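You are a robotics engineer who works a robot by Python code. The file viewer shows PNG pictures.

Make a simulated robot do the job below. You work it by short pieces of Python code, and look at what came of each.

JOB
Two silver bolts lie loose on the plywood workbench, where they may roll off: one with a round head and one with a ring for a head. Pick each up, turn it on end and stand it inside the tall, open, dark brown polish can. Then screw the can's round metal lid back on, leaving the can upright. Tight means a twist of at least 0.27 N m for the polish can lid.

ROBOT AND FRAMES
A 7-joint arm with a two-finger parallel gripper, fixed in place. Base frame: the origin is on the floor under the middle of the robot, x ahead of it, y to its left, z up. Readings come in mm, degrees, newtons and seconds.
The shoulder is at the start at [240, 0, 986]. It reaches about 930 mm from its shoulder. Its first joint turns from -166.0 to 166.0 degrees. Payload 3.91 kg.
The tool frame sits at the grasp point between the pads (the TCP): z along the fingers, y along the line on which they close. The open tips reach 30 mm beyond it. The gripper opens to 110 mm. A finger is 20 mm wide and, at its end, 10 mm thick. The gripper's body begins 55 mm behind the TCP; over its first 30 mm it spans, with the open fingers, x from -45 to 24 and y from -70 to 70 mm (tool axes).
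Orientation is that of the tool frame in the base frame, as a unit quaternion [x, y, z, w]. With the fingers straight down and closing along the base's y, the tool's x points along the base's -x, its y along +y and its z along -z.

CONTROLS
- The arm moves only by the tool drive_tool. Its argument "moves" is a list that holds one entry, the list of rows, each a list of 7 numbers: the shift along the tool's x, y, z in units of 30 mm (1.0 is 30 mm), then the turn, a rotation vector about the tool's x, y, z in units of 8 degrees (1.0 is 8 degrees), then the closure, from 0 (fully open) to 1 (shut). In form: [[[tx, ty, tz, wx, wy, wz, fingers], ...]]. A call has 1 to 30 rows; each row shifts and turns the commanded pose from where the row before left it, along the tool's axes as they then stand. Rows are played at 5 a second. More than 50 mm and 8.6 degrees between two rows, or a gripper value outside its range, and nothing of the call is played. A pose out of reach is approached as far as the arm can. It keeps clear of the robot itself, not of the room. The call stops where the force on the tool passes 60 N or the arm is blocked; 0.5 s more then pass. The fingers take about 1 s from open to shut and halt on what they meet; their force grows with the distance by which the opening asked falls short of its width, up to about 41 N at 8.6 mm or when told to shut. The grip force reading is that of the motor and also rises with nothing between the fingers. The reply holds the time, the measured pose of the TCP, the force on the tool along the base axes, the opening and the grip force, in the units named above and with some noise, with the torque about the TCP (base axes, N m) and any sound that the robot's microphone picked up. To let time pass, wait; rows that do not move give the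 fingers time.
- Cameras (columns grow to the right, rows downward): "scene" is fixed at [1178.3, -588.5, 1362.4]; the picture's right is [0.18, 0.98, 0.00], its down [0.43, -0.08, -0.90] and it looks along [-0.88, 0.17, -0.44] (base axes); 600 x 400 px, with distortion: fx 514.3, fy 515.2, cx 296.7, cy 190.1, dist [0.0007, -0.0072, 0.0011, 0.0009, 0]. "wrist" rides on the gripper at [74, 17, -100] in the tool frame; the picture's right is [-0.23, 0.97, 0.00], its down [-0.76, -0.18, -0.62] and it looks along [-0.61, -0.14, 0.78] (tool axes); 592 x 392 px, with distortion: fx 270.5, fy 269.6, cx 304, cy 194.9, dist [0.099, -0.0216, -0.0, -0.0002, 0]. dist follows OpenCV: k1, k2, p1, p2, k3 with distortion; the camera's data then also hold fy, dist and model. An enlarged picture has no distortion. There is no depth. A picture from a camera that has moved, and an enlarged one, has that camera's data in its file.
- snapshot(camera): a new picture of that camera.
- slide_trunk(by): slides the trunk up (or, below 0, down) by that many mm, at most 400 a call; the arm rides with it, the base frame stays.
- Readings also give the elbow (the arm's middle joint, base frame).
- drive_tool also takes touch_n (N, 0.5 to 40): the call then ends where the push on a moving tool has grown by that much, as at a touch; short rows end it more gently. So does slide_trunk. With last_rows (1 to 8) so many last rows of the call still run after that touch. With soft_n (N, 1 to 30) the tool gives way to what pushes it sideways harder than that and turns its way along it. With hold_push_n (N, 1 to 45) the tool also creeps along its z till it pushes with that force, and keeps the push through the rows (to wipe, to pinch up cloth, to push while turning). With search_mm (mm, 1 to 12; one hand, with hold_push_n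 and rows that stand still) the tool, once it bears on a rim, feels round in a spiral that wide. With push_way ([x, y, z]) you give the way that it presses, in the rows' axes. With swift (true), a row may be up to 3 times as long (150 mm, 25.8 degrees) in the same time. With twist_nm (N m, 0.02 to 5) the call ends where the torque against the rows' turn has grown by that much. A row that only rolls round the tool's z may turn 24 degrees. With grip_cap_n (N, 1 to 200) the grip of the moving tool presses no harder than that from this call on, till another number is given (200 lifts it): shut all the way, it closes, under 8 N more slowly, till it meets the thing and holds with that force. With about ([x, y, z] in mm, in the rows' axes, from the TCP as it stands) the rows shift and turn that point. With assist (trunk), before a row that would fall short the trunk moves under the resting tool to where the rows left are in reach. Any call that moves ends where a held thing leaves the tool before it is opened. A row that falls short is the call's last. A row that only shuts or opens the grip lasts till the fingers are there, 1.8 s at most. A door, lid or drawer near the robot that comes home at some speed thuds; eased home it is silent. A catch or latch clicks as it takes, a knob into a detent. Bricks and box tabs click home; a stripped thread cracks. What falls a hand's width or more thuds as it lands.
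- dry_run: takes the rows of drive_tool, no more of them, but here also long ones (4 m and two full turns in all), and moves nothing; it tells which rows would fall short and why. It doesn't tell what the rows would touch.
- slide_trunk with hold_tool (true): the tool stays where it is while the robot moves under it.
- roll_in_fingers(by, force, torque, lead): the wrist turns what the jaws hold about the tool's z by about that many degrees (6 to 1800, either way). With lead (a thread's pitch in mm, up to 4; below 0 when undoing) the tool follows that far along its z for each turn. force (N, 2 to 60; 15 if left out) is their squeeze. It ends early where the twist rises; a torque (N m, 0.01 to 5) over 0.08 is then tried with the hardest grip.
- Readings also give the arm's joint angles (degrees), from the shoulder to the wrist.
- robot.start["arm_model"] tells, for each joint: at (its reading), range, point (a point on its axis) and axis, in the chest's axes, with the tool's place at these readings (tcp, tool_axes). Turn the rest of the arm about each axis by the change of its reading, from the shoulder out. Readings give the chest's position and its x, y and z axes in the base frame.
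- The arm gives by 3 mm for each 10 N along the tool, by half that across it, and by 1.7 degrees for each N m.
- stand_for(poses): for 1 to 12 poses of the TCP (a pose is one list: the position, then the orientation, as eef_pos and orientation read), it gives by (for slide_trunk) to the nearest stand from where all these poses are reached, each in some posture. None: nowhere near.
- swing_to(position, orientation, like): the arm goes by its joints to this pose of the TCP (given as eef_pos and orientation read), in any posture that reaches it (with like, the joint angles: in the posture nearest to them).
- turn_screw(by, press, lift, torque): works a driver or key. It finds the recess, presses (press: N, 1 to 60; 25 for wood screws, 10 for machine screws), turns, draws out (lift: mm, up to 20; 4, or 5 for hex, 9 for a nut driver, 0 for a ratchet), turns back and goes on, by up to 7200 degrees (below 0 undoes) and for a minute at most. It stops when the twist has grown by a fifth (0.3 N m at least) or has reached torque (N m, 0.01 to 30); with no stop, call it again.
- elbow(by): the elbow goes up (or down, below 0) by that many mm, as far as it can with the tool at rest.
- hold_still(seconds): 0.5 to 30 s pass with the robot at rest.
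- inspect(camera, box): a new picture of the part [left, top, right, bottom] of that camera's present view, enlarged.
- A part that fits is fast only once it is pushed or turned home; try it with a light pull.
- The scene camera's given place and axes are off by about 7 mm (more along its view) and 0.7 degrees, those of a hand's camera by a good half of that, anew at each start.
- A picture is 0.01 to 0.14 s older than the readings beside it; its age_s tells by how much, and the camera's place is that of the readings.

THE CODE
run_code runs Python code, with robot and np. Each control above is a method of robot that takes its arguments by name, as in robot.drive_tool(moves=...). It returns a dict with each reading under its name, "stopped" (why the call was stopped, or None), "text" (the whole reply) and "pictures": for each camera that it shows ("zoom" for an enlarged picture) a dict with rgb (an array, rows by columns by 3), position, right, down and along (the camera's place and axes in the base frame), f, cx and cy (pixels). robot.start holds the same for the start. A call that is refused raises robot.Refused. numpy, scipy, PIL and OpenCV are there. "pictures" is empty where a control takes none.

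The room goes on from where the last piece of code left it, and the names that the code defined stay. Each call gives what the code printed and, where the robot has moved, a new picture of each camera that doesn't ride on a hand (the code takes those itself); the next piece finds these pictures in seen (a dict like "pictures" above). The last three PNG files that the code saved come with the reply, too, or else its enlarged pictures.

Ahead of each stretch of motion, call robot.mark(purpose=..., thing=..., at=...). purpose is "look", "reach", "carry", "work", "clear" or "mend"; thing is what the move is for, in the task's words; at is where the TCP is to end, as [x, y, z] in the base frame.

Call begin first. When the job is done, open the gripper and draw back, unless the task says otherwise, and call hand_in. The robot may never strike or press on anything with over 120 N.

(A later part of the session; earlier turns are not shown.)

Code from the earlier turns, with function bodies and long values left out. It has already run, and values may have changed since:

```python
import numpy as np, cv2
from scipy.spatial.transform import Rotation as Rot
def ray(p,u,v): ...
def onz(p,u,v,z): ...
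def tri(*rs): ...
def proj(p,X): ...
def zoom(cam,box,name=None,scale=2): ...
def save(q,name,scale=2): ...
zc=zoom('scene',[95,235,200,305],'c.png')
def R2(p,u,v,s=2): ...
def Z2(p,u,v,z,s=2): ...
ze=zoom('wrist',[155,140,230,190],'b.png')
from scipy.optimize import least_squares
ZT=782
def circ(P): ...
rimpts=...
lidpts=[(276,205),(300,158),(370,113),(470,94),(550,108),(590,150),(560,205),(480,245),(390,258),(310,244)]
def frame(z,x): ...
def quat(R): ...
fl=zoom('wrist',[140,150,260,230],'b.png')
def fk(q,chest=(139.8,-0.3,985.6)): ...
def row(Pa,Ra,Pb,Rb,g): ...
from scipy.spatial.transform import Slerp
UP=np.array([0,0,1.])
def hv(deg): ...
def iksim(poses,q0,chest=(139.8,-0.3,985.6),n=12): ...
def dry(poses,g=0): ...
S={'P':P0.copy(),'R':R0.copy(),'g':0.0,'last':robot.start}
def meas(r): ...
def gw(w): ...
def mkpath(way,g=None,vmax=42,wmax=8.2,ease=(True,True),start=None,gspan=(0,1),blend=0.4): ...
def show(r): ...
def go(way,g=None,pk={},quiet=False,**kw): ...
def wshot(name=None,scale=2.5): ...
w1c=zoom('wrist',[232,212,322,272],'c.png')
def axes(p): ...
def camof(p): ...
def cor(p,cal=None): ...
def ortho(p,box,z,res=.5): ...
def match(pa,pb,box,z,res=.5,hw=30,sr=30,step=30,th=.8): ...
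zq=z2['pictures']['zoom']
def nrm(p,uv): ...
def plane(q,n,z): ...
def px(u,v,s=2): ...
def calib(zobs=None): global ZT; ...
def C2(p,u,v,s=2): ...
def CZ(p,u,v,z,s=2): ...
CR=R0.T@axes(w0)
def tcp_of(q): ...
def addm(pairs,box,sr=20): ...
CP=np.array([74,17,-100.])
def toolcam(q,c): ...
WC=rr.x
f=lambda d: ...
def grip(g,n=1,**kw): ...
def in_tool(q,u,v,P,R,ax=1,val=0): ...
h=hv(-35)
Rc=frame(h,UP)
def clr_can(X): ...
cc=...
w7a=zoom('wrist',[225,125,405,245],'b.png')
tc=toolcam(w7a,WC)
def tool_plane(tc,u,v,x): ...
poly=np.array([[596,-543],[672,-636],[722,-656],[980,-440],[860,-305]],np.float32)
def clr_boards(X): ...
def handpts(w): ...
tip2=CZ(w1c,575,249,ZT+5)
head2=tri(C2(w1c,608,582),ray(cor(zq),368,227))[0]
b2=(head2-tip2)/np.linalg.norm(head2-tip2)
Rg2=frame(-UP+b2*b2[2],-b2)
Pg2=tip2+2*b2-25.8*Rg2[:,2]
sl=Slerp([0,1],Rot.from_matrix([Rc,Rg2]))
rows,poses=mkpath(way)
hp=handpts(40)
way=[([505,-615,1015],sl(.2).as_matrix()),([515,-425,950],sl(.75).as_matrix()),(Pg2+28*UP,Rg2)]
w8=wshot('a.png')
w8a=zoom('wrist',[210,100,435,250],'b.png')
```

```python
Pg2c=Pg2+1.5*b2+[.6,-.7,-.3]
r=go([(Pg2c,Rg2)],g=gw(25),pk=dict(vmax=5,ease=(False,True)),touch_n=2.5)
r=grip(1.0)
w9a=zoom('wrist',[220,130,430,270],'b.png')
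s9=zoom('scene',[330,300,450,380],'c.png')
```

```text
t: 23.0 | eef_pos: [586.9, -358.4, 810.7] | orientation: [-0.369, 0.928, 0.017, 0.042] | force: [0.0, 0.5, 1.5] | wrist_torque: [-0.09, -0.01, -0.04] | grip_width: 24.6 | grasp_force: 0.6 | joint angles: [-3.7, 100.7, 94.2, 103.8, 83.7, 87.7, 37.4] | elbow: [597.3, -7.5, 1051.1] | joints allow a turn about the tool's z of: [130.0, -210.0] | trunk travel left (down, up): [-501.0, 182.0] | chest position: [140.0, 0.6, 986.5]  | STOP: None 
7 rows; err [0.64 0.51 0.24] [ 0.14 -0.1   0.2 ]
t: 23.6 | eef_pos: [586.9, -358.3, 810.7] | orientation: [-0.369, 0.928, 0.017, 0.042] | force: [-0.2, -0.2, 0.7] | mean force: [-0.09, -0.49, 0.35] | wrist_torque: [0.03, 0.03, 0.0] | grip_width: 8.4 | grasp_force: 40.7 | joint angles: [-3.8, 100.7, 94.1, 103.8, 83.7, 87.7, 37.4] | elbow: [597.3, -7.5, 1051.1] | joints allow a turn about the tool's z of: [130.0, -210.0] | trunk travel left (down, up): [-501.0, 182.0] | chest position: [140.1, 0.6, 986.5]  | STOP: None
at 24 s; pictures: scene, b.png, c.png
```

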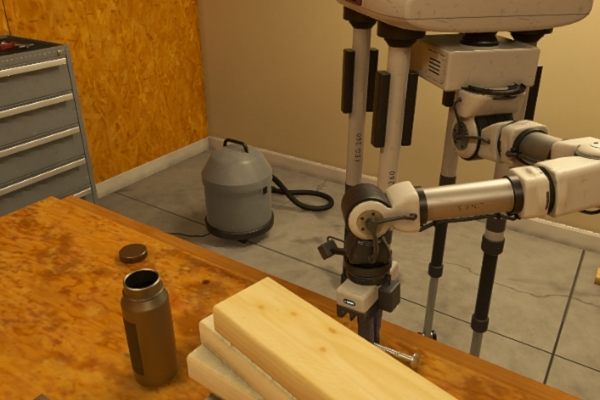

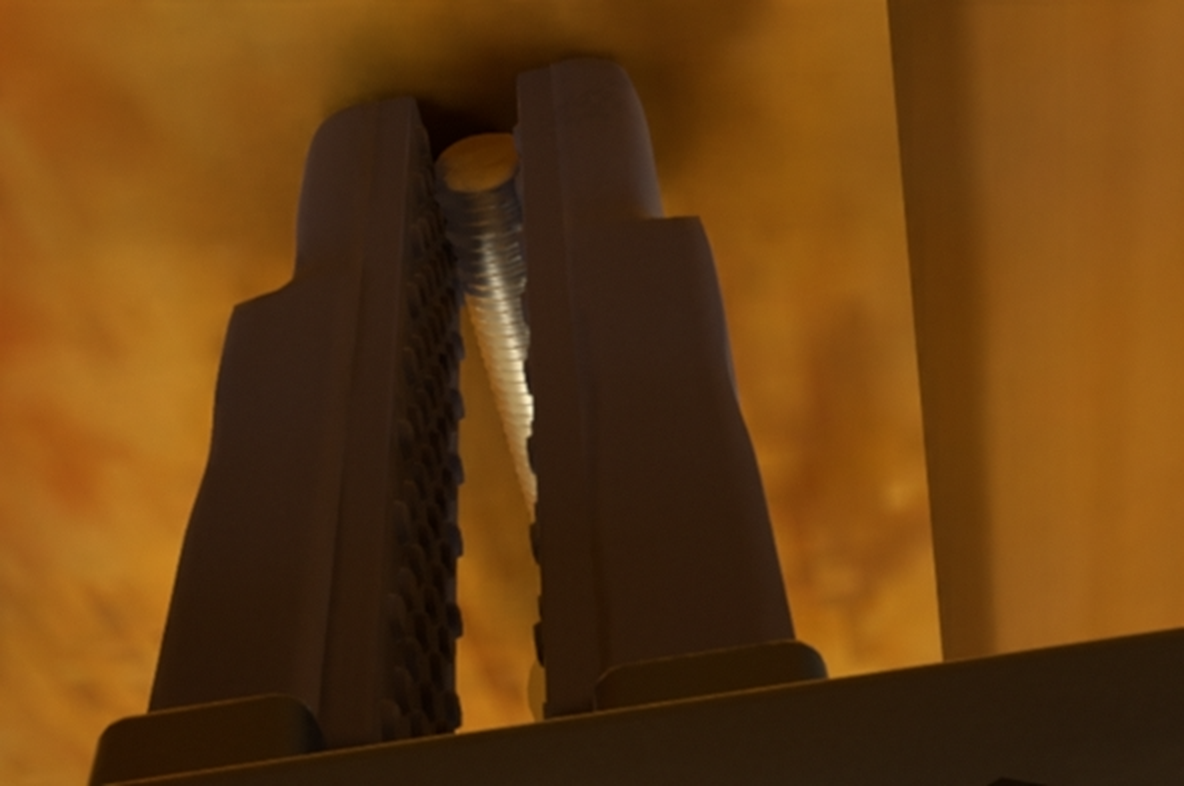

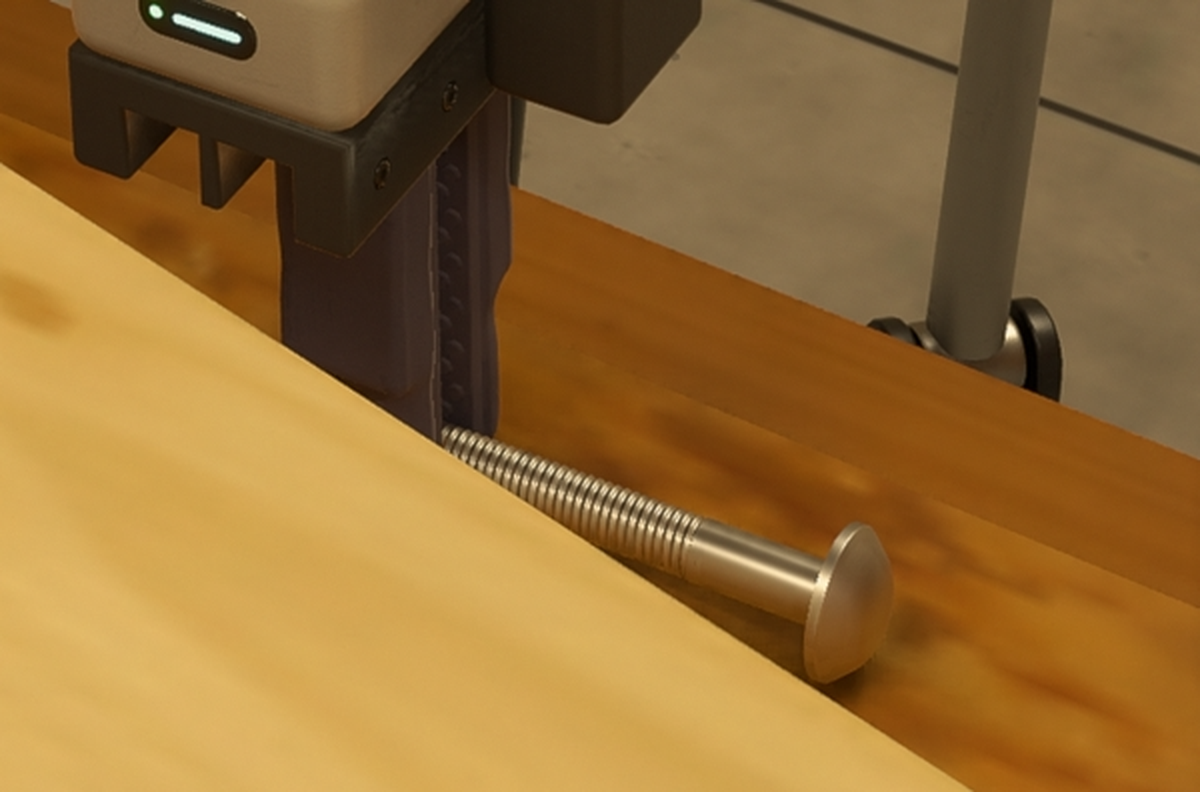

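```python
CAN=np.array([576.7,-684.9,947.5])
Pc=CAN-25.7*h
way=[([570,-370,900],sl(.93).as_matrix()),([505,-560,1052],sl(.3).as_matrix()),(Pc+96*UP+3*Rc[:,1],Rc)]
rows,poses=mkpath(way);hp=np.r_[handpts(10),[[-81,0,25.7],[-76,12,25.7],[-76,-12,25.7],[-76,0,38],[-76,0,13]]]
cl=[(round(clr_can(p+hp@R.T)),round(clr_boards(p+hp@R.T)),round((p+hp@R.T)[:,2].min()-ZT)) for p,R in poses];print(cl)
assert min(c[0] for c in cl)>8 and min(c[1] for c in cl)>25
robot.mark(purpose='carry',thing='bolt with a round head',at=(Pc+12*UP).round().tolist())
r=go(way)
w10a=zoom('wrist',[220,130,430,270],'b.png')
s10=zoom('scene',[80,205,215,295],'c.png')
```

```text
[(217, 73, 0), (217, 74, 13), (216, 76, 39), (215, 77, 72), (211, 76, 90), (208, 78, 100), (203, 85, 109), (184, 76, 119), (165, 65, 129), (150, 55, 140), (139, 54, 151), (129, 57, 163), (122, 61, 174), (112, 55, 183), (88, 54, 187), (59, 63, 187), (30, 74, 184), (15, 66, 183), (15, 66, 183), (15, 68, 183)]
t: 27.8 | eef_pos: [553.6, -672.9, 1045.8] | orientation: [0.675, -0.212, 0.675, 0.211] | force: [-0.9, -0.3, 0.5] | wrist_torque: [0.02, 0.05, -0.01] | grip_width: 8.3 | grasp_force: 40.7 | joint angles: [33.3, 106.6, 99.6, 85.0, 163.6, 81.2, -97.8] | elbow: [509.4, -217.2, 1082.9] | joints allow a turn about the tool's z of: [280.0, -70.0] | trunk travel left (down, up): [-501.0, 182.0] | chest position: [140.1, 0.5, 986.3]  | STOP: None 
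19 rows; err [-0.33 -0.28  2.3 ] [ 0.08 -0.02  0.2 ]
at 28 s; pictures: scene, b.png, c.png
```

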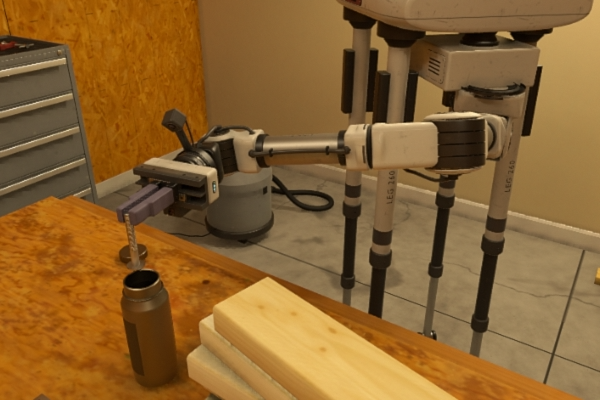

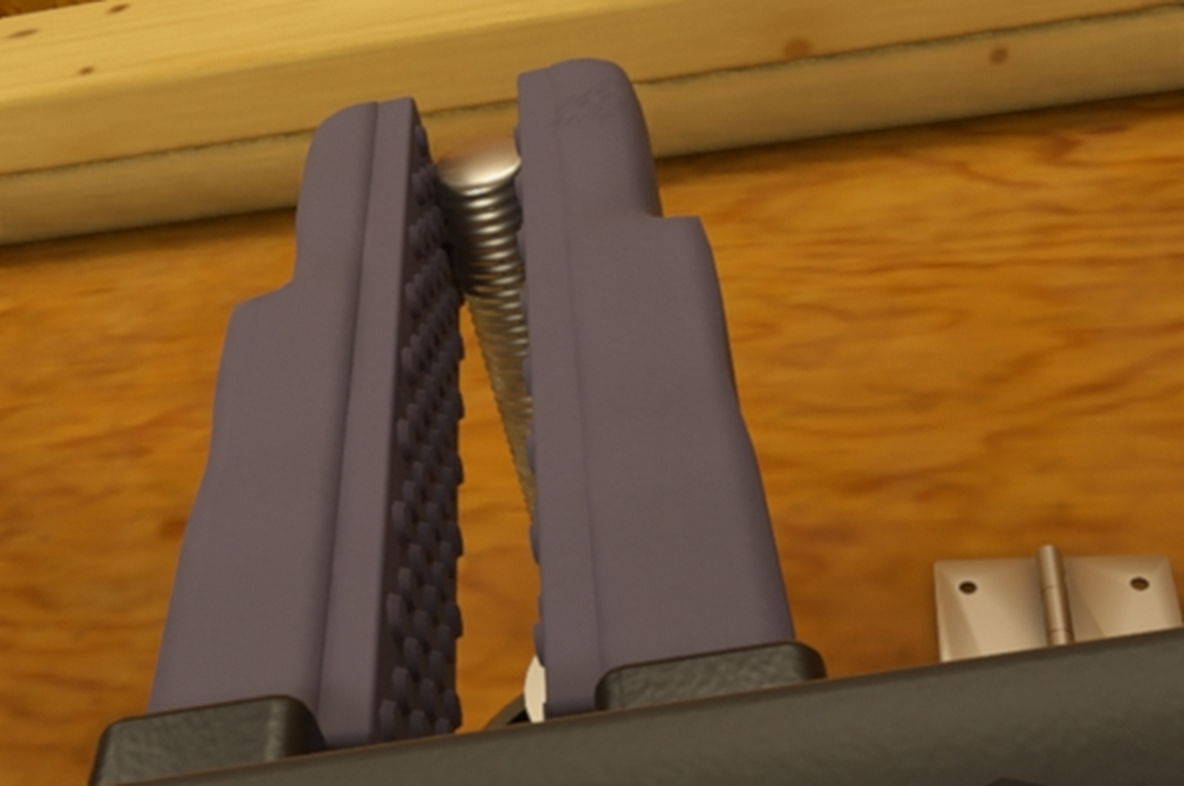

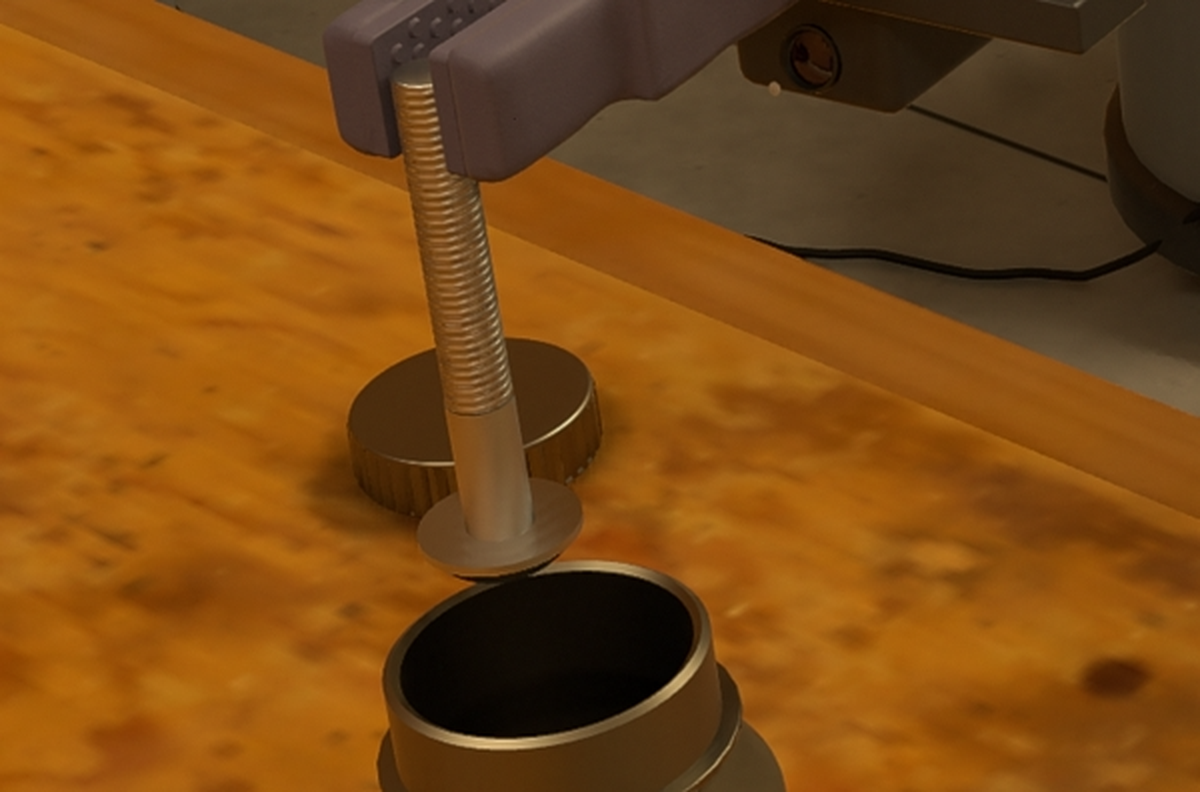

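```python
hc=CZ(s10,500,525,1045-75);off=hc[:2]-cc[0][:2];print(hc,off)
assert np.linalg.norm(off)<6
r=go([(Pc+11*UP+7.5*Rc[:,1],Rc)],pk=dict(vmax=10),touch_n=3)
w11a=zoom('wrist',[225,125,405,245],'b.png')
s11=zoom('scene',[85,240,205,320],'c.png')
```

```text
[ 573.96 -687.32  970.  ] [-1.88 -4.13]
t: 31.6 | eef_pos: [553.1, -676.5, 959.5] | orientation: [0.675, -0.212, 0.675, 0.21] | force: [0.8, -0.5, 1.4] | wrist_torque: [0.05, 0.02, 0.03] | grip_width: 8.3 | grasp_force: 40.9 | joint angles: [37.0, 106.4, 113.0, 85.0, 163.8, 81.1, -110.5] | elbow: [498.0, -235.0, 1073.1] | joints allow a turn about the tool's z of: [300.0, -60.0] | trunk travel left (down, up): [-501.0, 182.0] | chest position: [140.1, 0.7, 986.5]  | STOP: None 
11 rows; err [ 1.75 -0.2   1.  ] [ 0.15 -0.05  0.28]
at 32 s; pictures: scene, b.png, c.png
```

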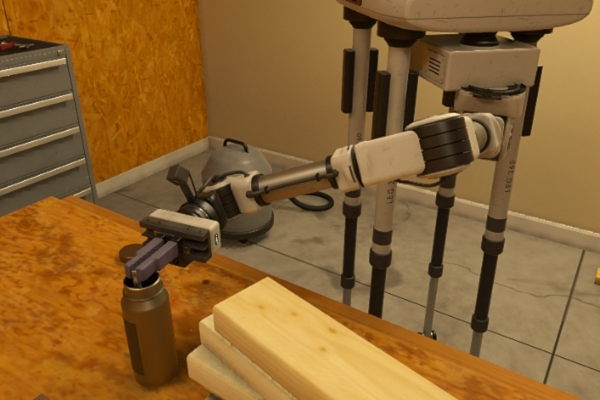

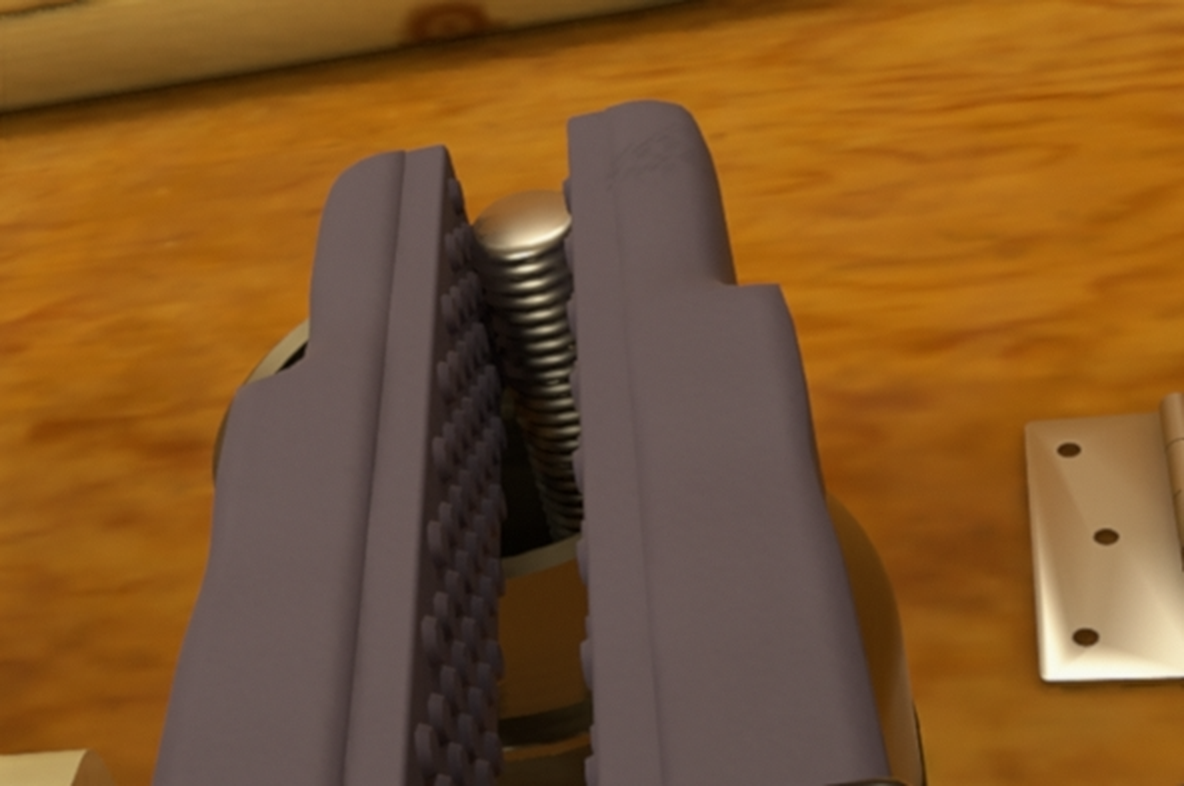

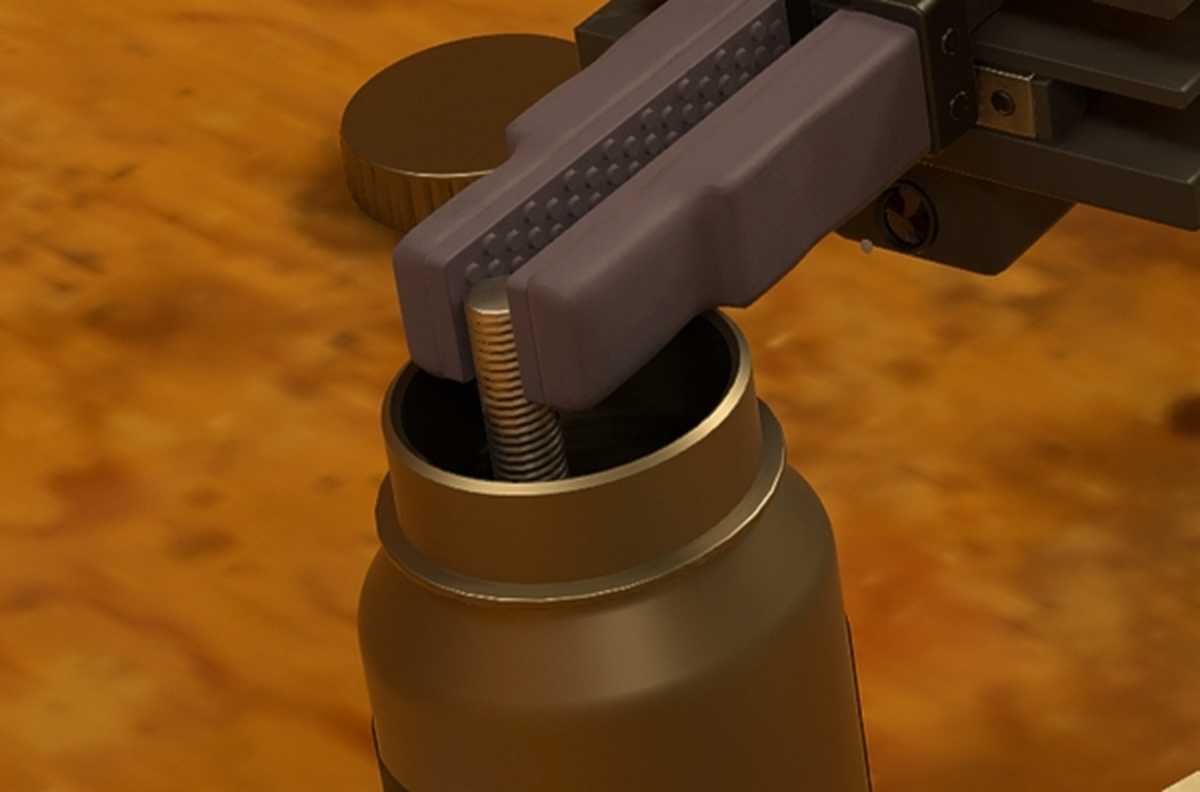

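```python
robot.mark(purpose='clear',thing='bolt with a round head',at=S['P'].round().tolist())
r=grip(gw(72))
Pw12=S['P'].copy()
w12a=zoom('wrist',[205,140,400,270],'b.png')
s12=zoom('scene',[85,262,215,398],'c.png')
```

```text
t: 32.9 | eef_pos: [552.9, -676.4, 959.4] | orientation: [0.674, -0.213, 0.676, 0.208] | force: [-0.9, 1.4, 2.7] | mean force: [-0.09, 0.16, 2.59] | wrist_torque: [0.11, -0.05, 0.02] | grip_width: 71.8 | grasp_force: 0.0 | joint angles: [37.1, 106.3, 113.1, 85.0, 163.9, 81.2, -110.3] | elbow: [497.9, -237.6, 1074.5] | joints allow a turn about the tool's z of: [300.0, -60.0] | trunk travel left (down, up): [-501.0, 182.0] | chest position: [140.0, 0.8, 986.4]  | STOP: None
at 33 s; pictures: scene, b.png, c.png
```

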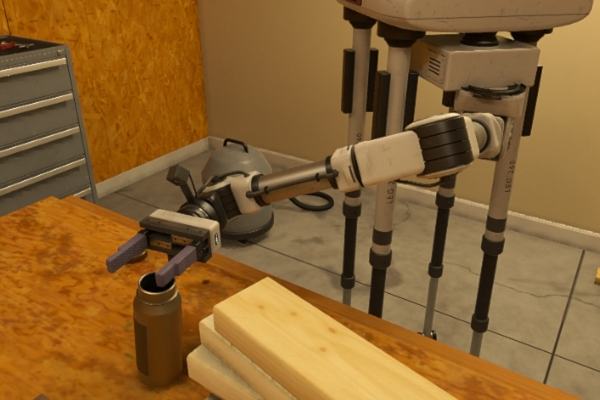

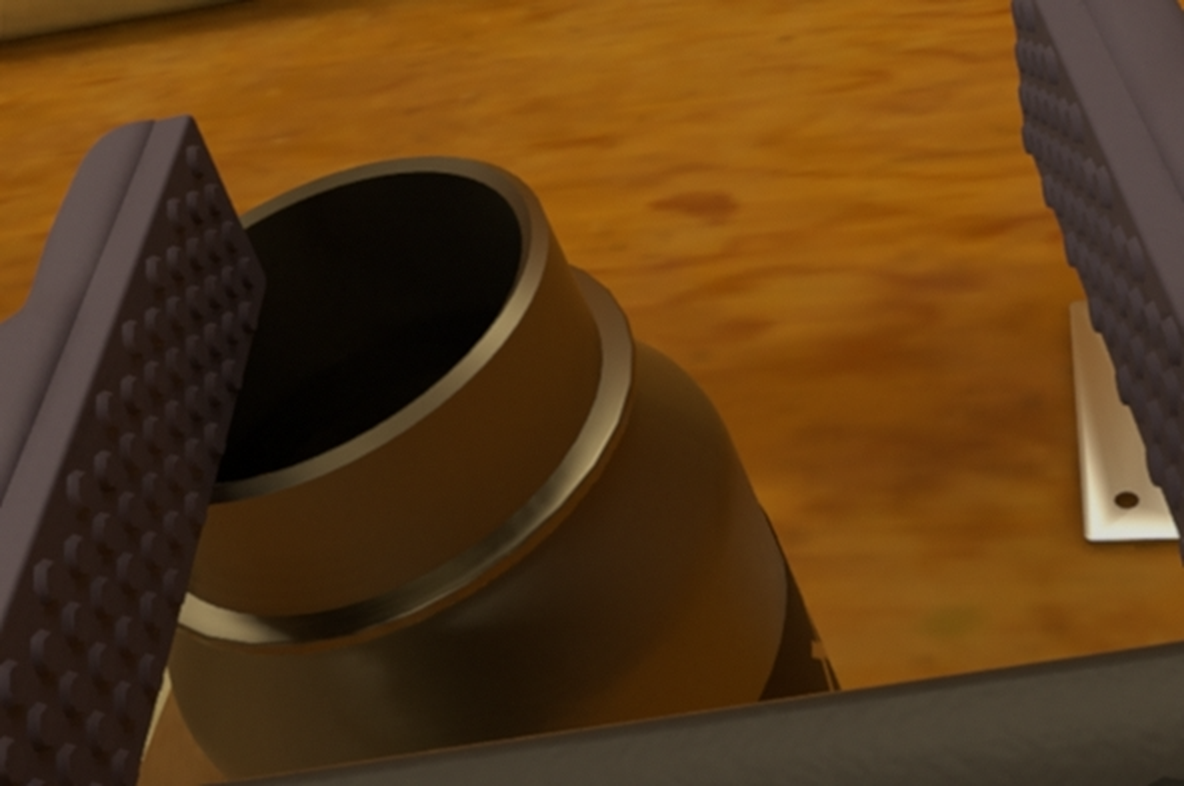

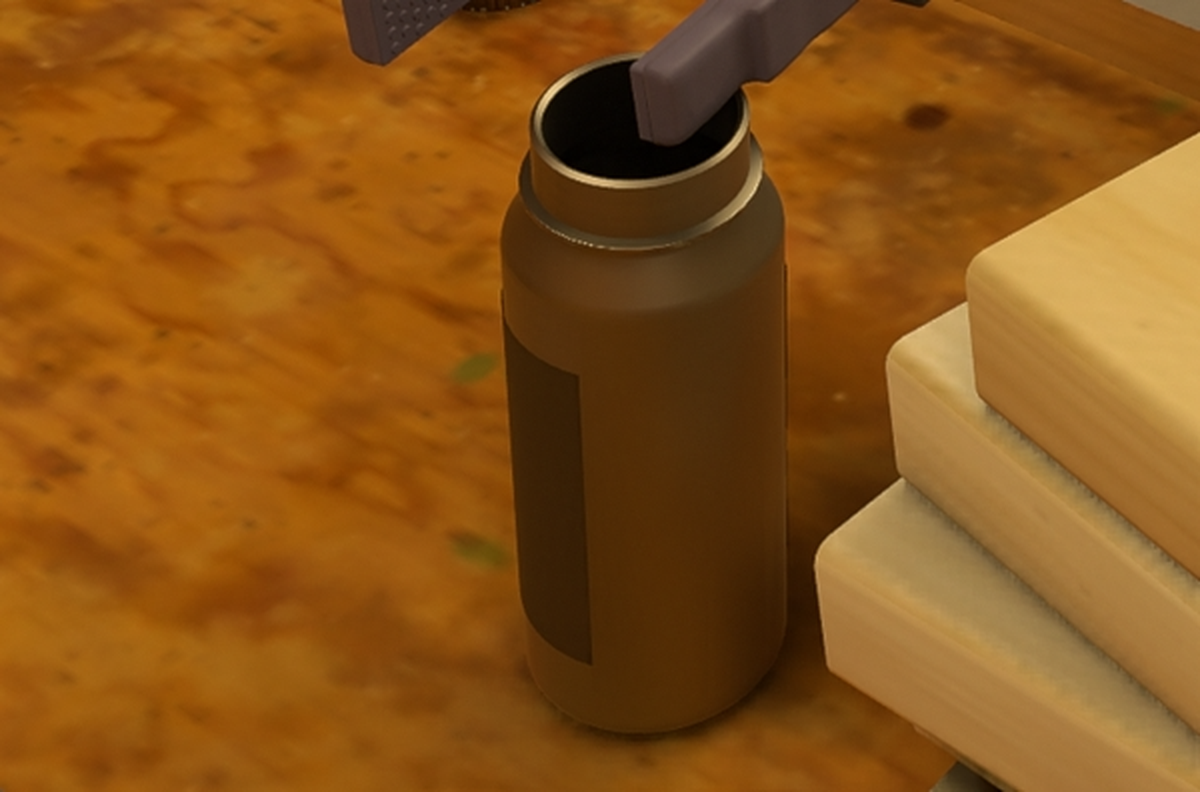

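```python
def basecam(q,P,R,c=None):
    t=toolcam(q,WC if c is None else c);t['position']=P+R@t['position']
    for k in('right','down','along'):t[k]=R@t[k]
    return t
def fitcircle(obs,c0,r0,free_r=False):
    def f(x):
        n=np.array([x[3],x[4],1]);n/=np.linalg.norm(n);out=[]
        for cam,pts in obs:
            for u,v in pts:
                o,d=R2(cam,u,v);X=o+d*((x[:3]-o)@n)/(d@n);out.append(np.linalg.norm(X-x[:3])-x[5])
        return np.r_[out,(x[5]-r0)*(0.01 if free_r else 3)]
    r=least_squares(f,[*c0,0,0,r0]);return r.x[:3],np.degrees(np.arctan(r.x[3:5])),r.x[5],np.abs(r.fun).max()
sc=cor(s12);sc['position']=sc['position']+np.r_[CAN[:2]-cc[0][:2],0]
res=fitcircle([(sc,[(541,125),(555,92),(600,67),(632,60),(741,105),(730,143),(690,169),(630,181),(575,169),(548,147)]),
  (basecam(w12a,np.array([552.8,-676.4,959.3]),Rc),[(250,226),(320,190),(400,172),(470,178),(512,210),(521,255),(495,320),(430,390),(340,445),(270,474),(220,482)])],CAN,21.6)
print(res,res[0]-CAN,Rc.T@(res[0]-CAN))
print(circ([CZ(s12,u,v,ZT) for u,v in [(600,728),(650,733),(700,721),(750,692),(783,645)]]))
```

```text
(array([ 590.69, -664.06,  949.43]), array([4.1 , 5.49]), np.float64(21.642766346118428), np.float64(0.830145083961991)) [13.99 20.84  1.93] [  1.93 -25.09  -0.49]
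(array([ 577.14, -676.39,   29.98]), np.float64(0.10387199003159964))
at 33 s; pictures: none, as the robot has not moved
```

```python
Pa=S['P']+19*Rc[:,1]+.3*UP
robot.mark(purpose='mend',thing='polish can',at=(Pa+14*UP).round().tolist())
r=go([(Pa,Rc),(Pa+14*UP,Rc)],pk=dict(vmax=4,blend=.12))
print(robot.hold_still(seconds=.5)['mean force'] if False else '')
w13a=zoom('wrist',[205,140,400,270],'b.png');Pw13=S['P'].copy()
s13=zoom('scene',[85,262,215,398],'c.png')
```

```text
t: 35.4 | eef_pos: [541.6, -691.4, 971.9] | orientation: [0.674, -0.213, 0.676, 0.209] | force: [0.3, -0.6, 0.0] | wrist_torque: [0.0, 0.02, -0.01] | grip_width: 71.8 | grasp_force: 0.0 | joint angles: [40.7, 109.0, 115.6, 81.8, 160.0, 79.8, -111.0] | elbow: [480.5, -250.8, 1088.3] | joints allow a turn about the tool's z of: [300.0, -60.0] | trunk travel left (down, up): [-501.0, 182.0] | chest position: [140.1, 0.6, 986.4]  | STOP: None 
11 rows; err [ 1.15  0.47 -0.9 ] [ 0.26 -0.25  0.28]
at 35 s; pictures: scene, b.png, c.png
```

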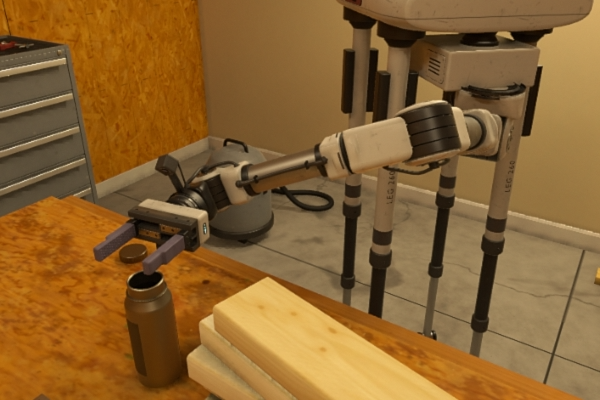

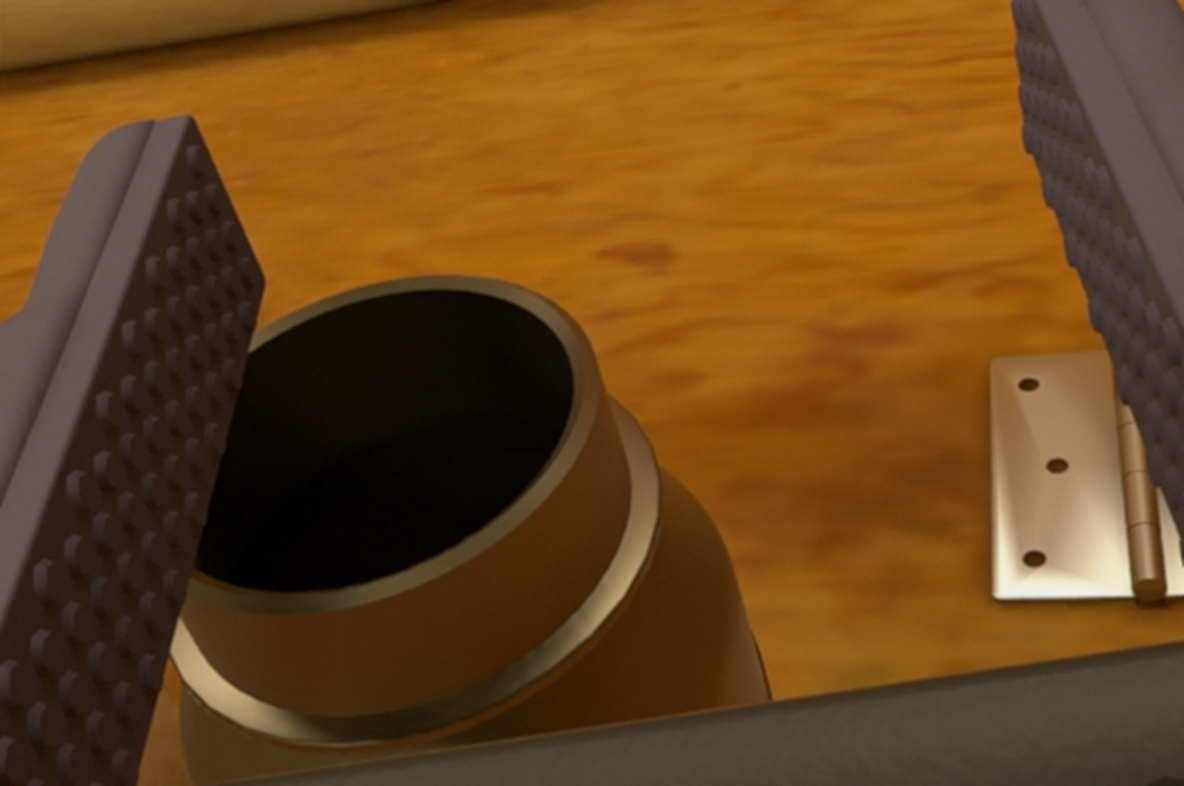

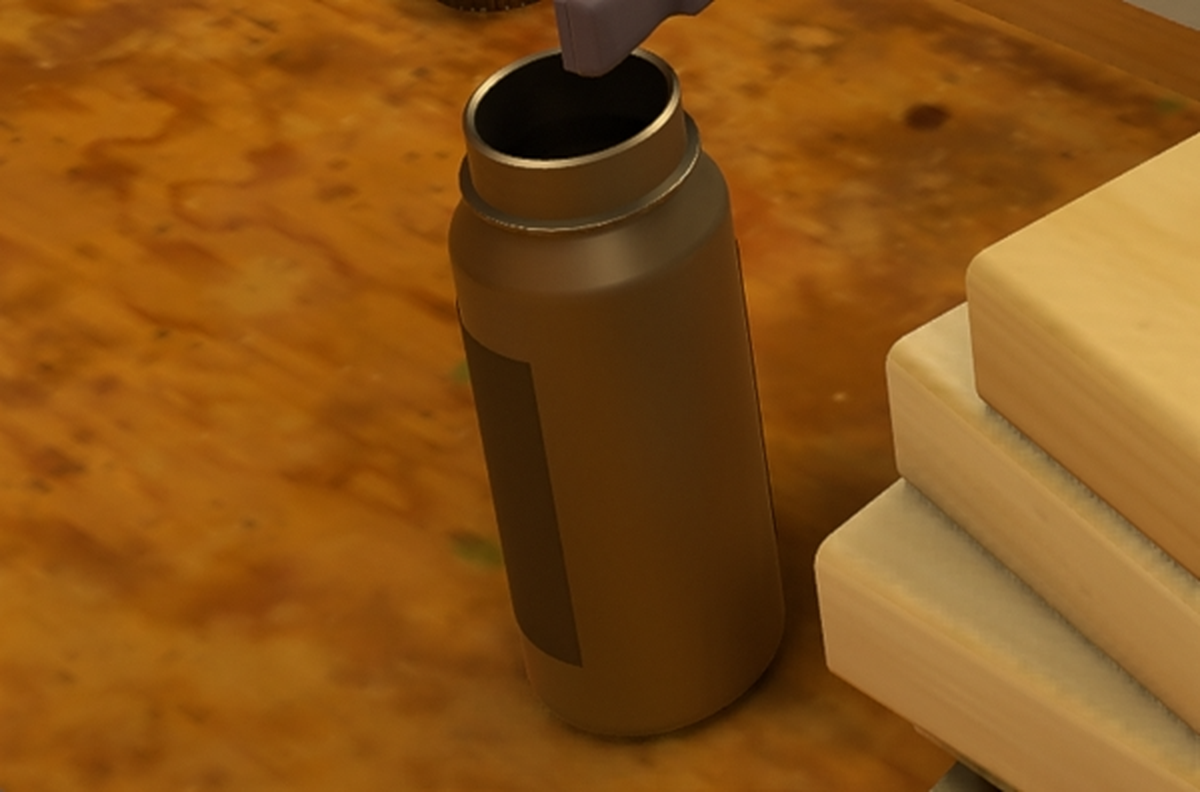

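```python
SOFF=np.r_[CAN[:2]-cc[0][:2],0]
def scam(q):
    sc=cor(q);sc['position']=sc['position']+SOFF;return sc
res=fitcircle([(scam(s13),[(476,120),(488,90),(525,65),(555,54),(650,62),(671,90),(660,116),(620,143),(560,159),(510,155),(484,140)]),
  (basecam(w13a,Pw13+[1.1,0,.3],Rc),[(252,352),(320,314),(400,293),(470,292),(535,317),(572,380),(555,450),(480,528),(390,574),(300,592),(230,585),(195,567)])],CAN,21.6)
print(res);CAN0=CAN.copy();CAN=res[0].copy();CAN[2]=947.5
TILT=25
def lean(hd,t=TILT):
    a=np.radians(t);return frame(hv(hd)*np.sin(a)-UP*np.cos(a),hv(hd))
Rl=lean(-35);Pk=CAN-Rl@(CP+CR@WC[:3]);Pk[2]=1000
rows,poses=mkpath([(Pk,Rl)]);hp=handpts(72)
cl=[round(clr_can(p+hp@R.T)) for p,R in poses];print(cl);assert min(cl)>10
robot.mark(purpose='look',thing='bolts inside the polish can',at=Pk.round().tolist())
r=go([(Pk,Rl)])
w14=wshot('a.png');Pw14=S['P'].copy()
u,v=proj(cor(w14),CAN)[0]
w14a=zoom('wrist',[int(u-69),int(v-46),int(u+69),int(v+46)],'b.png')
q=dict(w14a);q['rgb']=(255*(w14a['rgb']/255.)**.5).astype(np.uint8);save(q,'c.png')
```

```text
(array([ 579.74, -680.14,  948.09]), array([-0.11,  0.01]), np.float64(21.475322525931542), np.float64(0.8976787940173594))
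[15, 15, 15, 14, 15, 18, 23, 23, 22, 23, 23]
t: 37.9 | eef_pos: [566.9, -649.0, 1001.3] | orientation: [0.932, -0.292, 0.207, 0.064] | force: [0.5, -0.5, -0.4] | wrist_torque: [0.0, -0.01, 0.0] | grip_width: 71.8 | grasp_force: 0.0 | joint angles: [40.8, 108.2, 88.6, 49.8, 97.5, 88.8, -55.4] | elbow: [475.2, -250.2, 1097.8] | joints allow a turn about the tool's z of: [220.0, -120.0] | trunk travel left (down, up): [-501.0, 182.0] | chest position: [140.1, 0.6, 986.1]  | STOP: None 
10 rows; err [0.81 1.78 1.3 ] [ 0.07 -0.07  0.23]
at 38 s; pictures: scene, a.png, b.png, c.png
```

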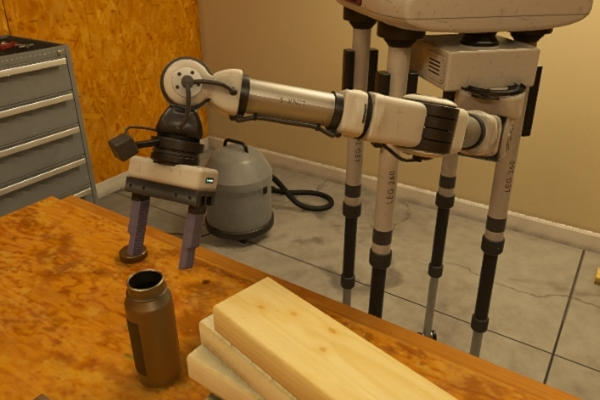

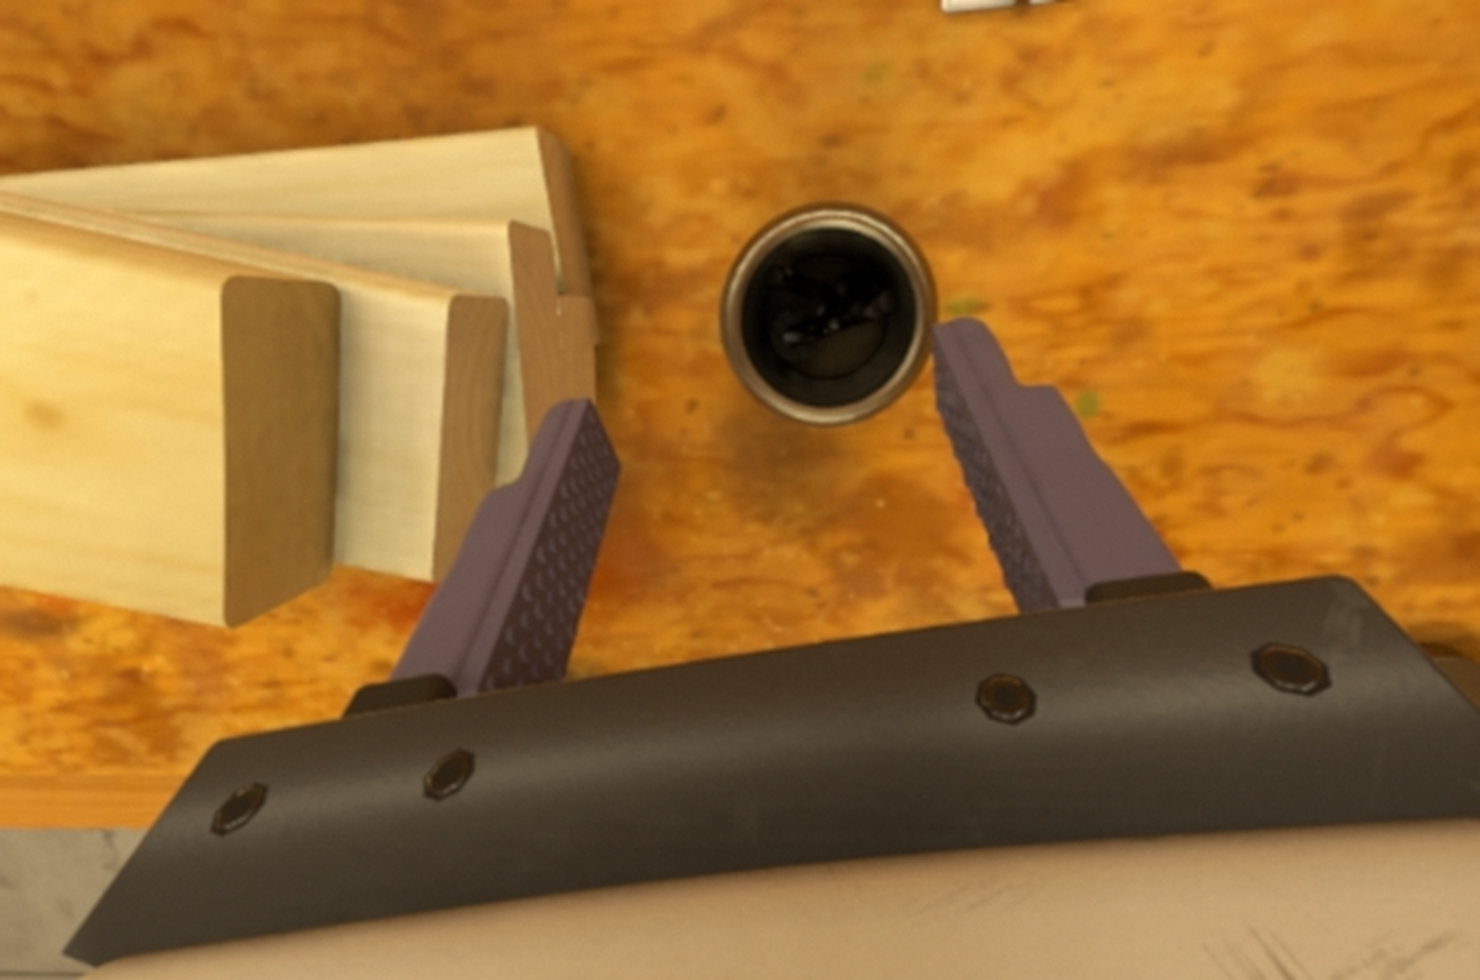

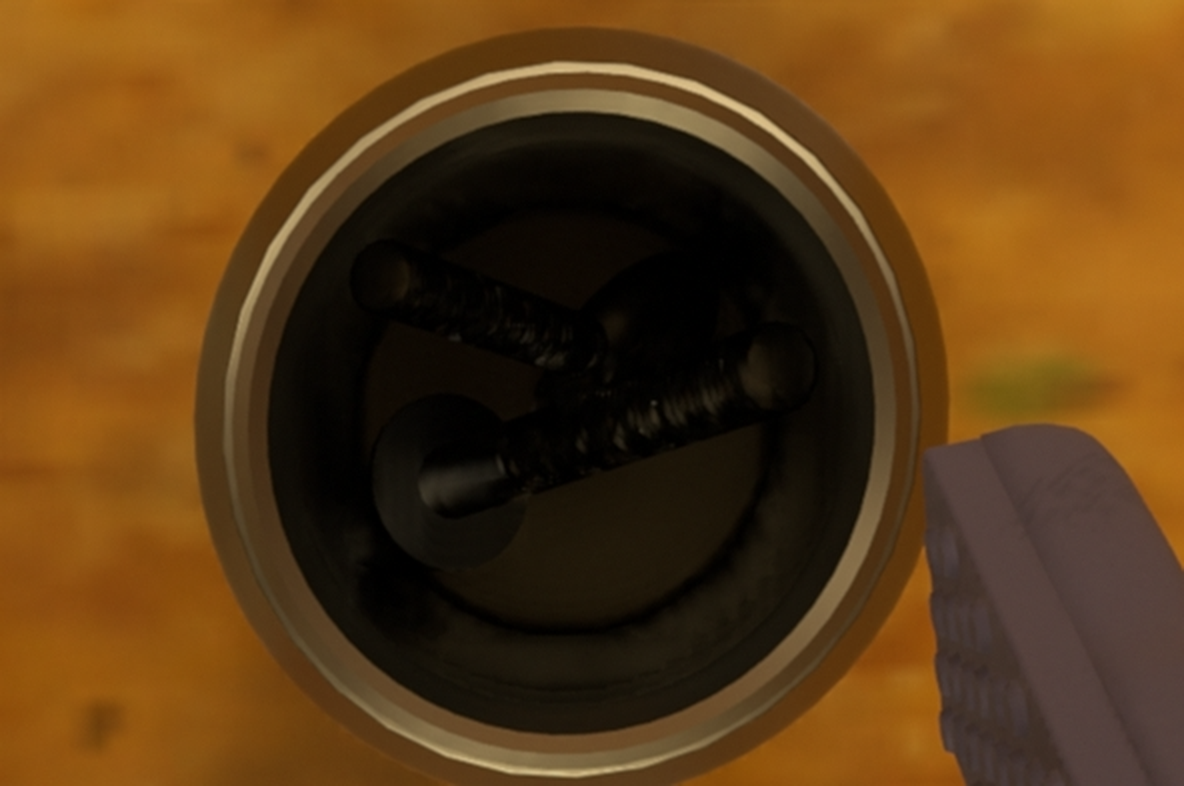

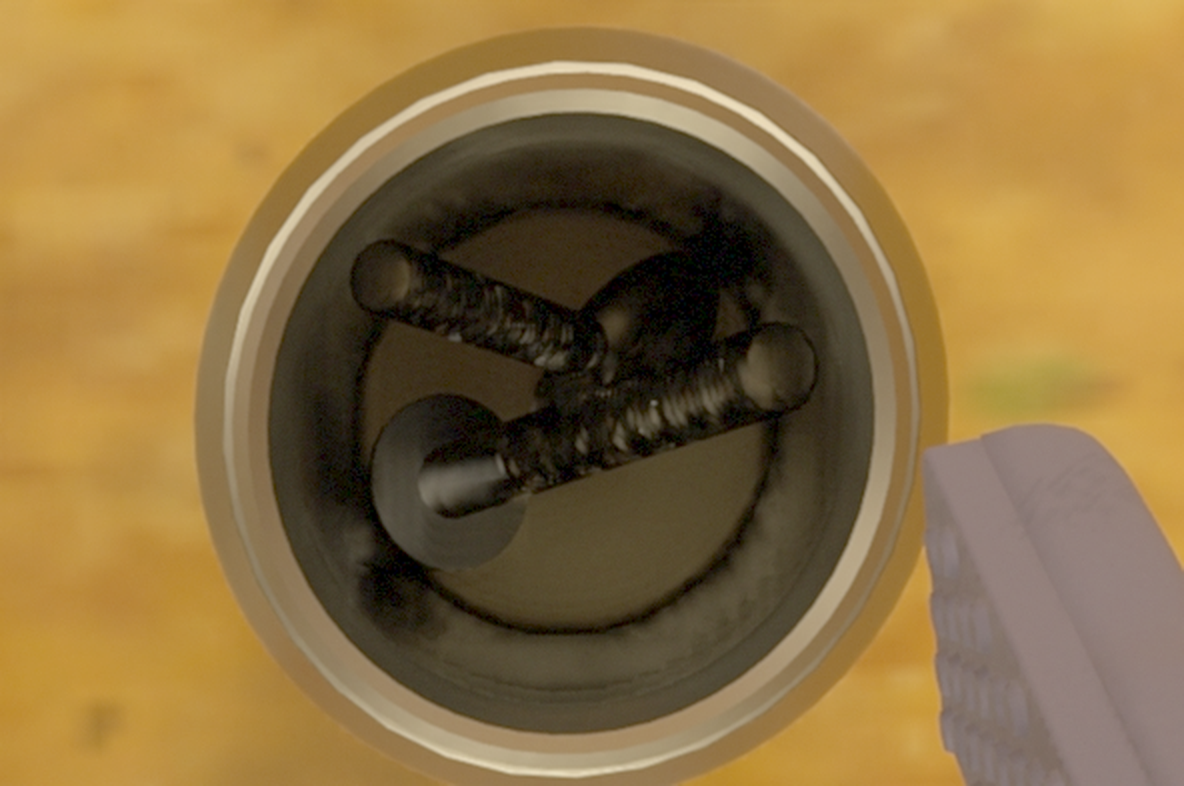

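```python
inn=[(269,440),(290,305),(360,200),(470,130),(580,112),(700,137),(810,230),(872,400),(850,540),(770,657),(650,724),(560,734),(440,707),(320,595)]
for P in (Pw14,tcp_of(w14a)[0],meas(S['last'])[0]):
    c=basecam(w14a,P,meas(S['last'])[1]);print(P,circ([Z2(c,u,v,947.8) for u,v in inn]))
print('floor',circ([Z2(c,u,v,783) for u,v in [(362,390),(440,250),(570,205),(777,430),(720,565),(570,633),(440,588)]]),'head',np.linalg.norm(Z2(c,440,394,792)-Z2(c,462,570,792)))
lw=[(415,242),(375,195),(358,130),(385,82),(460,57),(540,72),(600,118),(634,180)]
print(fitcircle([(cor(zc),lidpts),(cor(fl),lw)],[248,-741,796],26.5,True))
# lid bottom edge and collar height
print('lid base',circ([CZ(zc,u,v,ZT) for u,v in [(287,280),(320,311),(380,327),(450,324),(520,303),(575,270),(602,225)]]+[CZ(ze,u,v,ZT) for u,v in [(430,212),(500,183),(580,180),(670,205),(760,268),(815,370)]]))
for z in (929,931,933): print('collar',z,circ([CZ(zc,u,v,z) for u,v in [(315,660),(350,712),(420,738),(500,746),(600,730),(700,685),(765,622),(783,570)]]))
print('rim',circ([CZ(zc,u,v,947.5) for u,v in rimpts]))
```

```text
[ 566.09 -650.78 1000.  ] (array([ 578.63, -679.13,   21.32]), np.float64(0.3642558289092328))
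[ 565.69 -649.    999.84] (array([ 578.23, -677.36,   21.3 ]), np.float64(0.3639053456855841))
[ 566.9 -649.  1001.3] (array([ 579.43, -677.34,   21.48]), np.float64(0.367024480905517))
floor (array([ 579.31, -677.24,   28.92]), np.float64(0.23870638911643383)) head 23.702393327628474
(array([ 249.25, -742.06,  794.29]), array([ 0.35, -0.2 ]), np.float64(26.53293864255381), np.float64(0.4287167130293241))
lid base (array([ 248.99, -742.13,   26.84]), np.float64(0.4695642284881494))
collar 929 (array([ 571.  , -683.88,   27.32]), np.float64(0.2159714677513449))
collar 931 (array([ 573.8 , -683.44,   27.19]), np.float64(0.21496442202828447))
collar 933 (array([ 576.61, -683.  ,   27.07]), np.float64(0.2139573762058582))
rim (array([ 576.02, -682.82,   24.38]), np.float64(0.44850163632103346))
at 38 s; pictures: none, as the robot has not moved
```

```python
CAN=np.array([579.3,-678.8,947.6])
LID=np.array([249.1,-742.1,794.3]);LT=np.array([2.2,0,20.7])
Pl=LID-Rl@LT;print(Pl,(Pl+Rl@[-10,0,30])[2]-ZT)
way=[([330,-712,965],Rl),(Pl+32*UP,Rl)]
rows,poses=mkpath(way);hp=handpts(72)
cl=[round(clr_can(p+hp@R.T)) for p,R in poses];print(cl);assert min(cl)>8
robot.mark(purpose='reach',thing="the can's round metal lid",at=Pl.round().tolist())
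r=go(way)
w15a=zoom('wrist',[205,70,430,220],'b.png')
s15=zoom('scene',[85,205,190,275],'c.png')
```

```text
[ 240.3  -735.94  812.13] 0.9613576207489132
[23, 30, 28, 31, 56, 89, 126, 159, 189, 213, 237, 254, 262]
t: 40.7 | eef_pos: [243.4, -735.9, 844.9] | orientation: [0.932, -0.291, 0.207, 0.064] | force: [0.3, 0.0, -0.3] | wrist_torque: [-0.02, -0.02, 0.02] | grip_width: 71.8 | grasp_force: 0.0 | joint angles: [73.1, 97.4, 97.9, 45.6, 104.1, 86.8, -84.3] | elbow: [308.1, -350.7, 1026.5] | joints allow a turn about the tool's z of: [250.0, -90.0] | trunk travel left (down, up): [-501.0, 182.0] | chest position: [140.1, 0.6, 986.1]  | STOP: None 
12 rows; err [3.1  0.04 0.77] [ 0.04 -0.06  0.33]
at 41 s; pictures: scene, b.png, c.png
```

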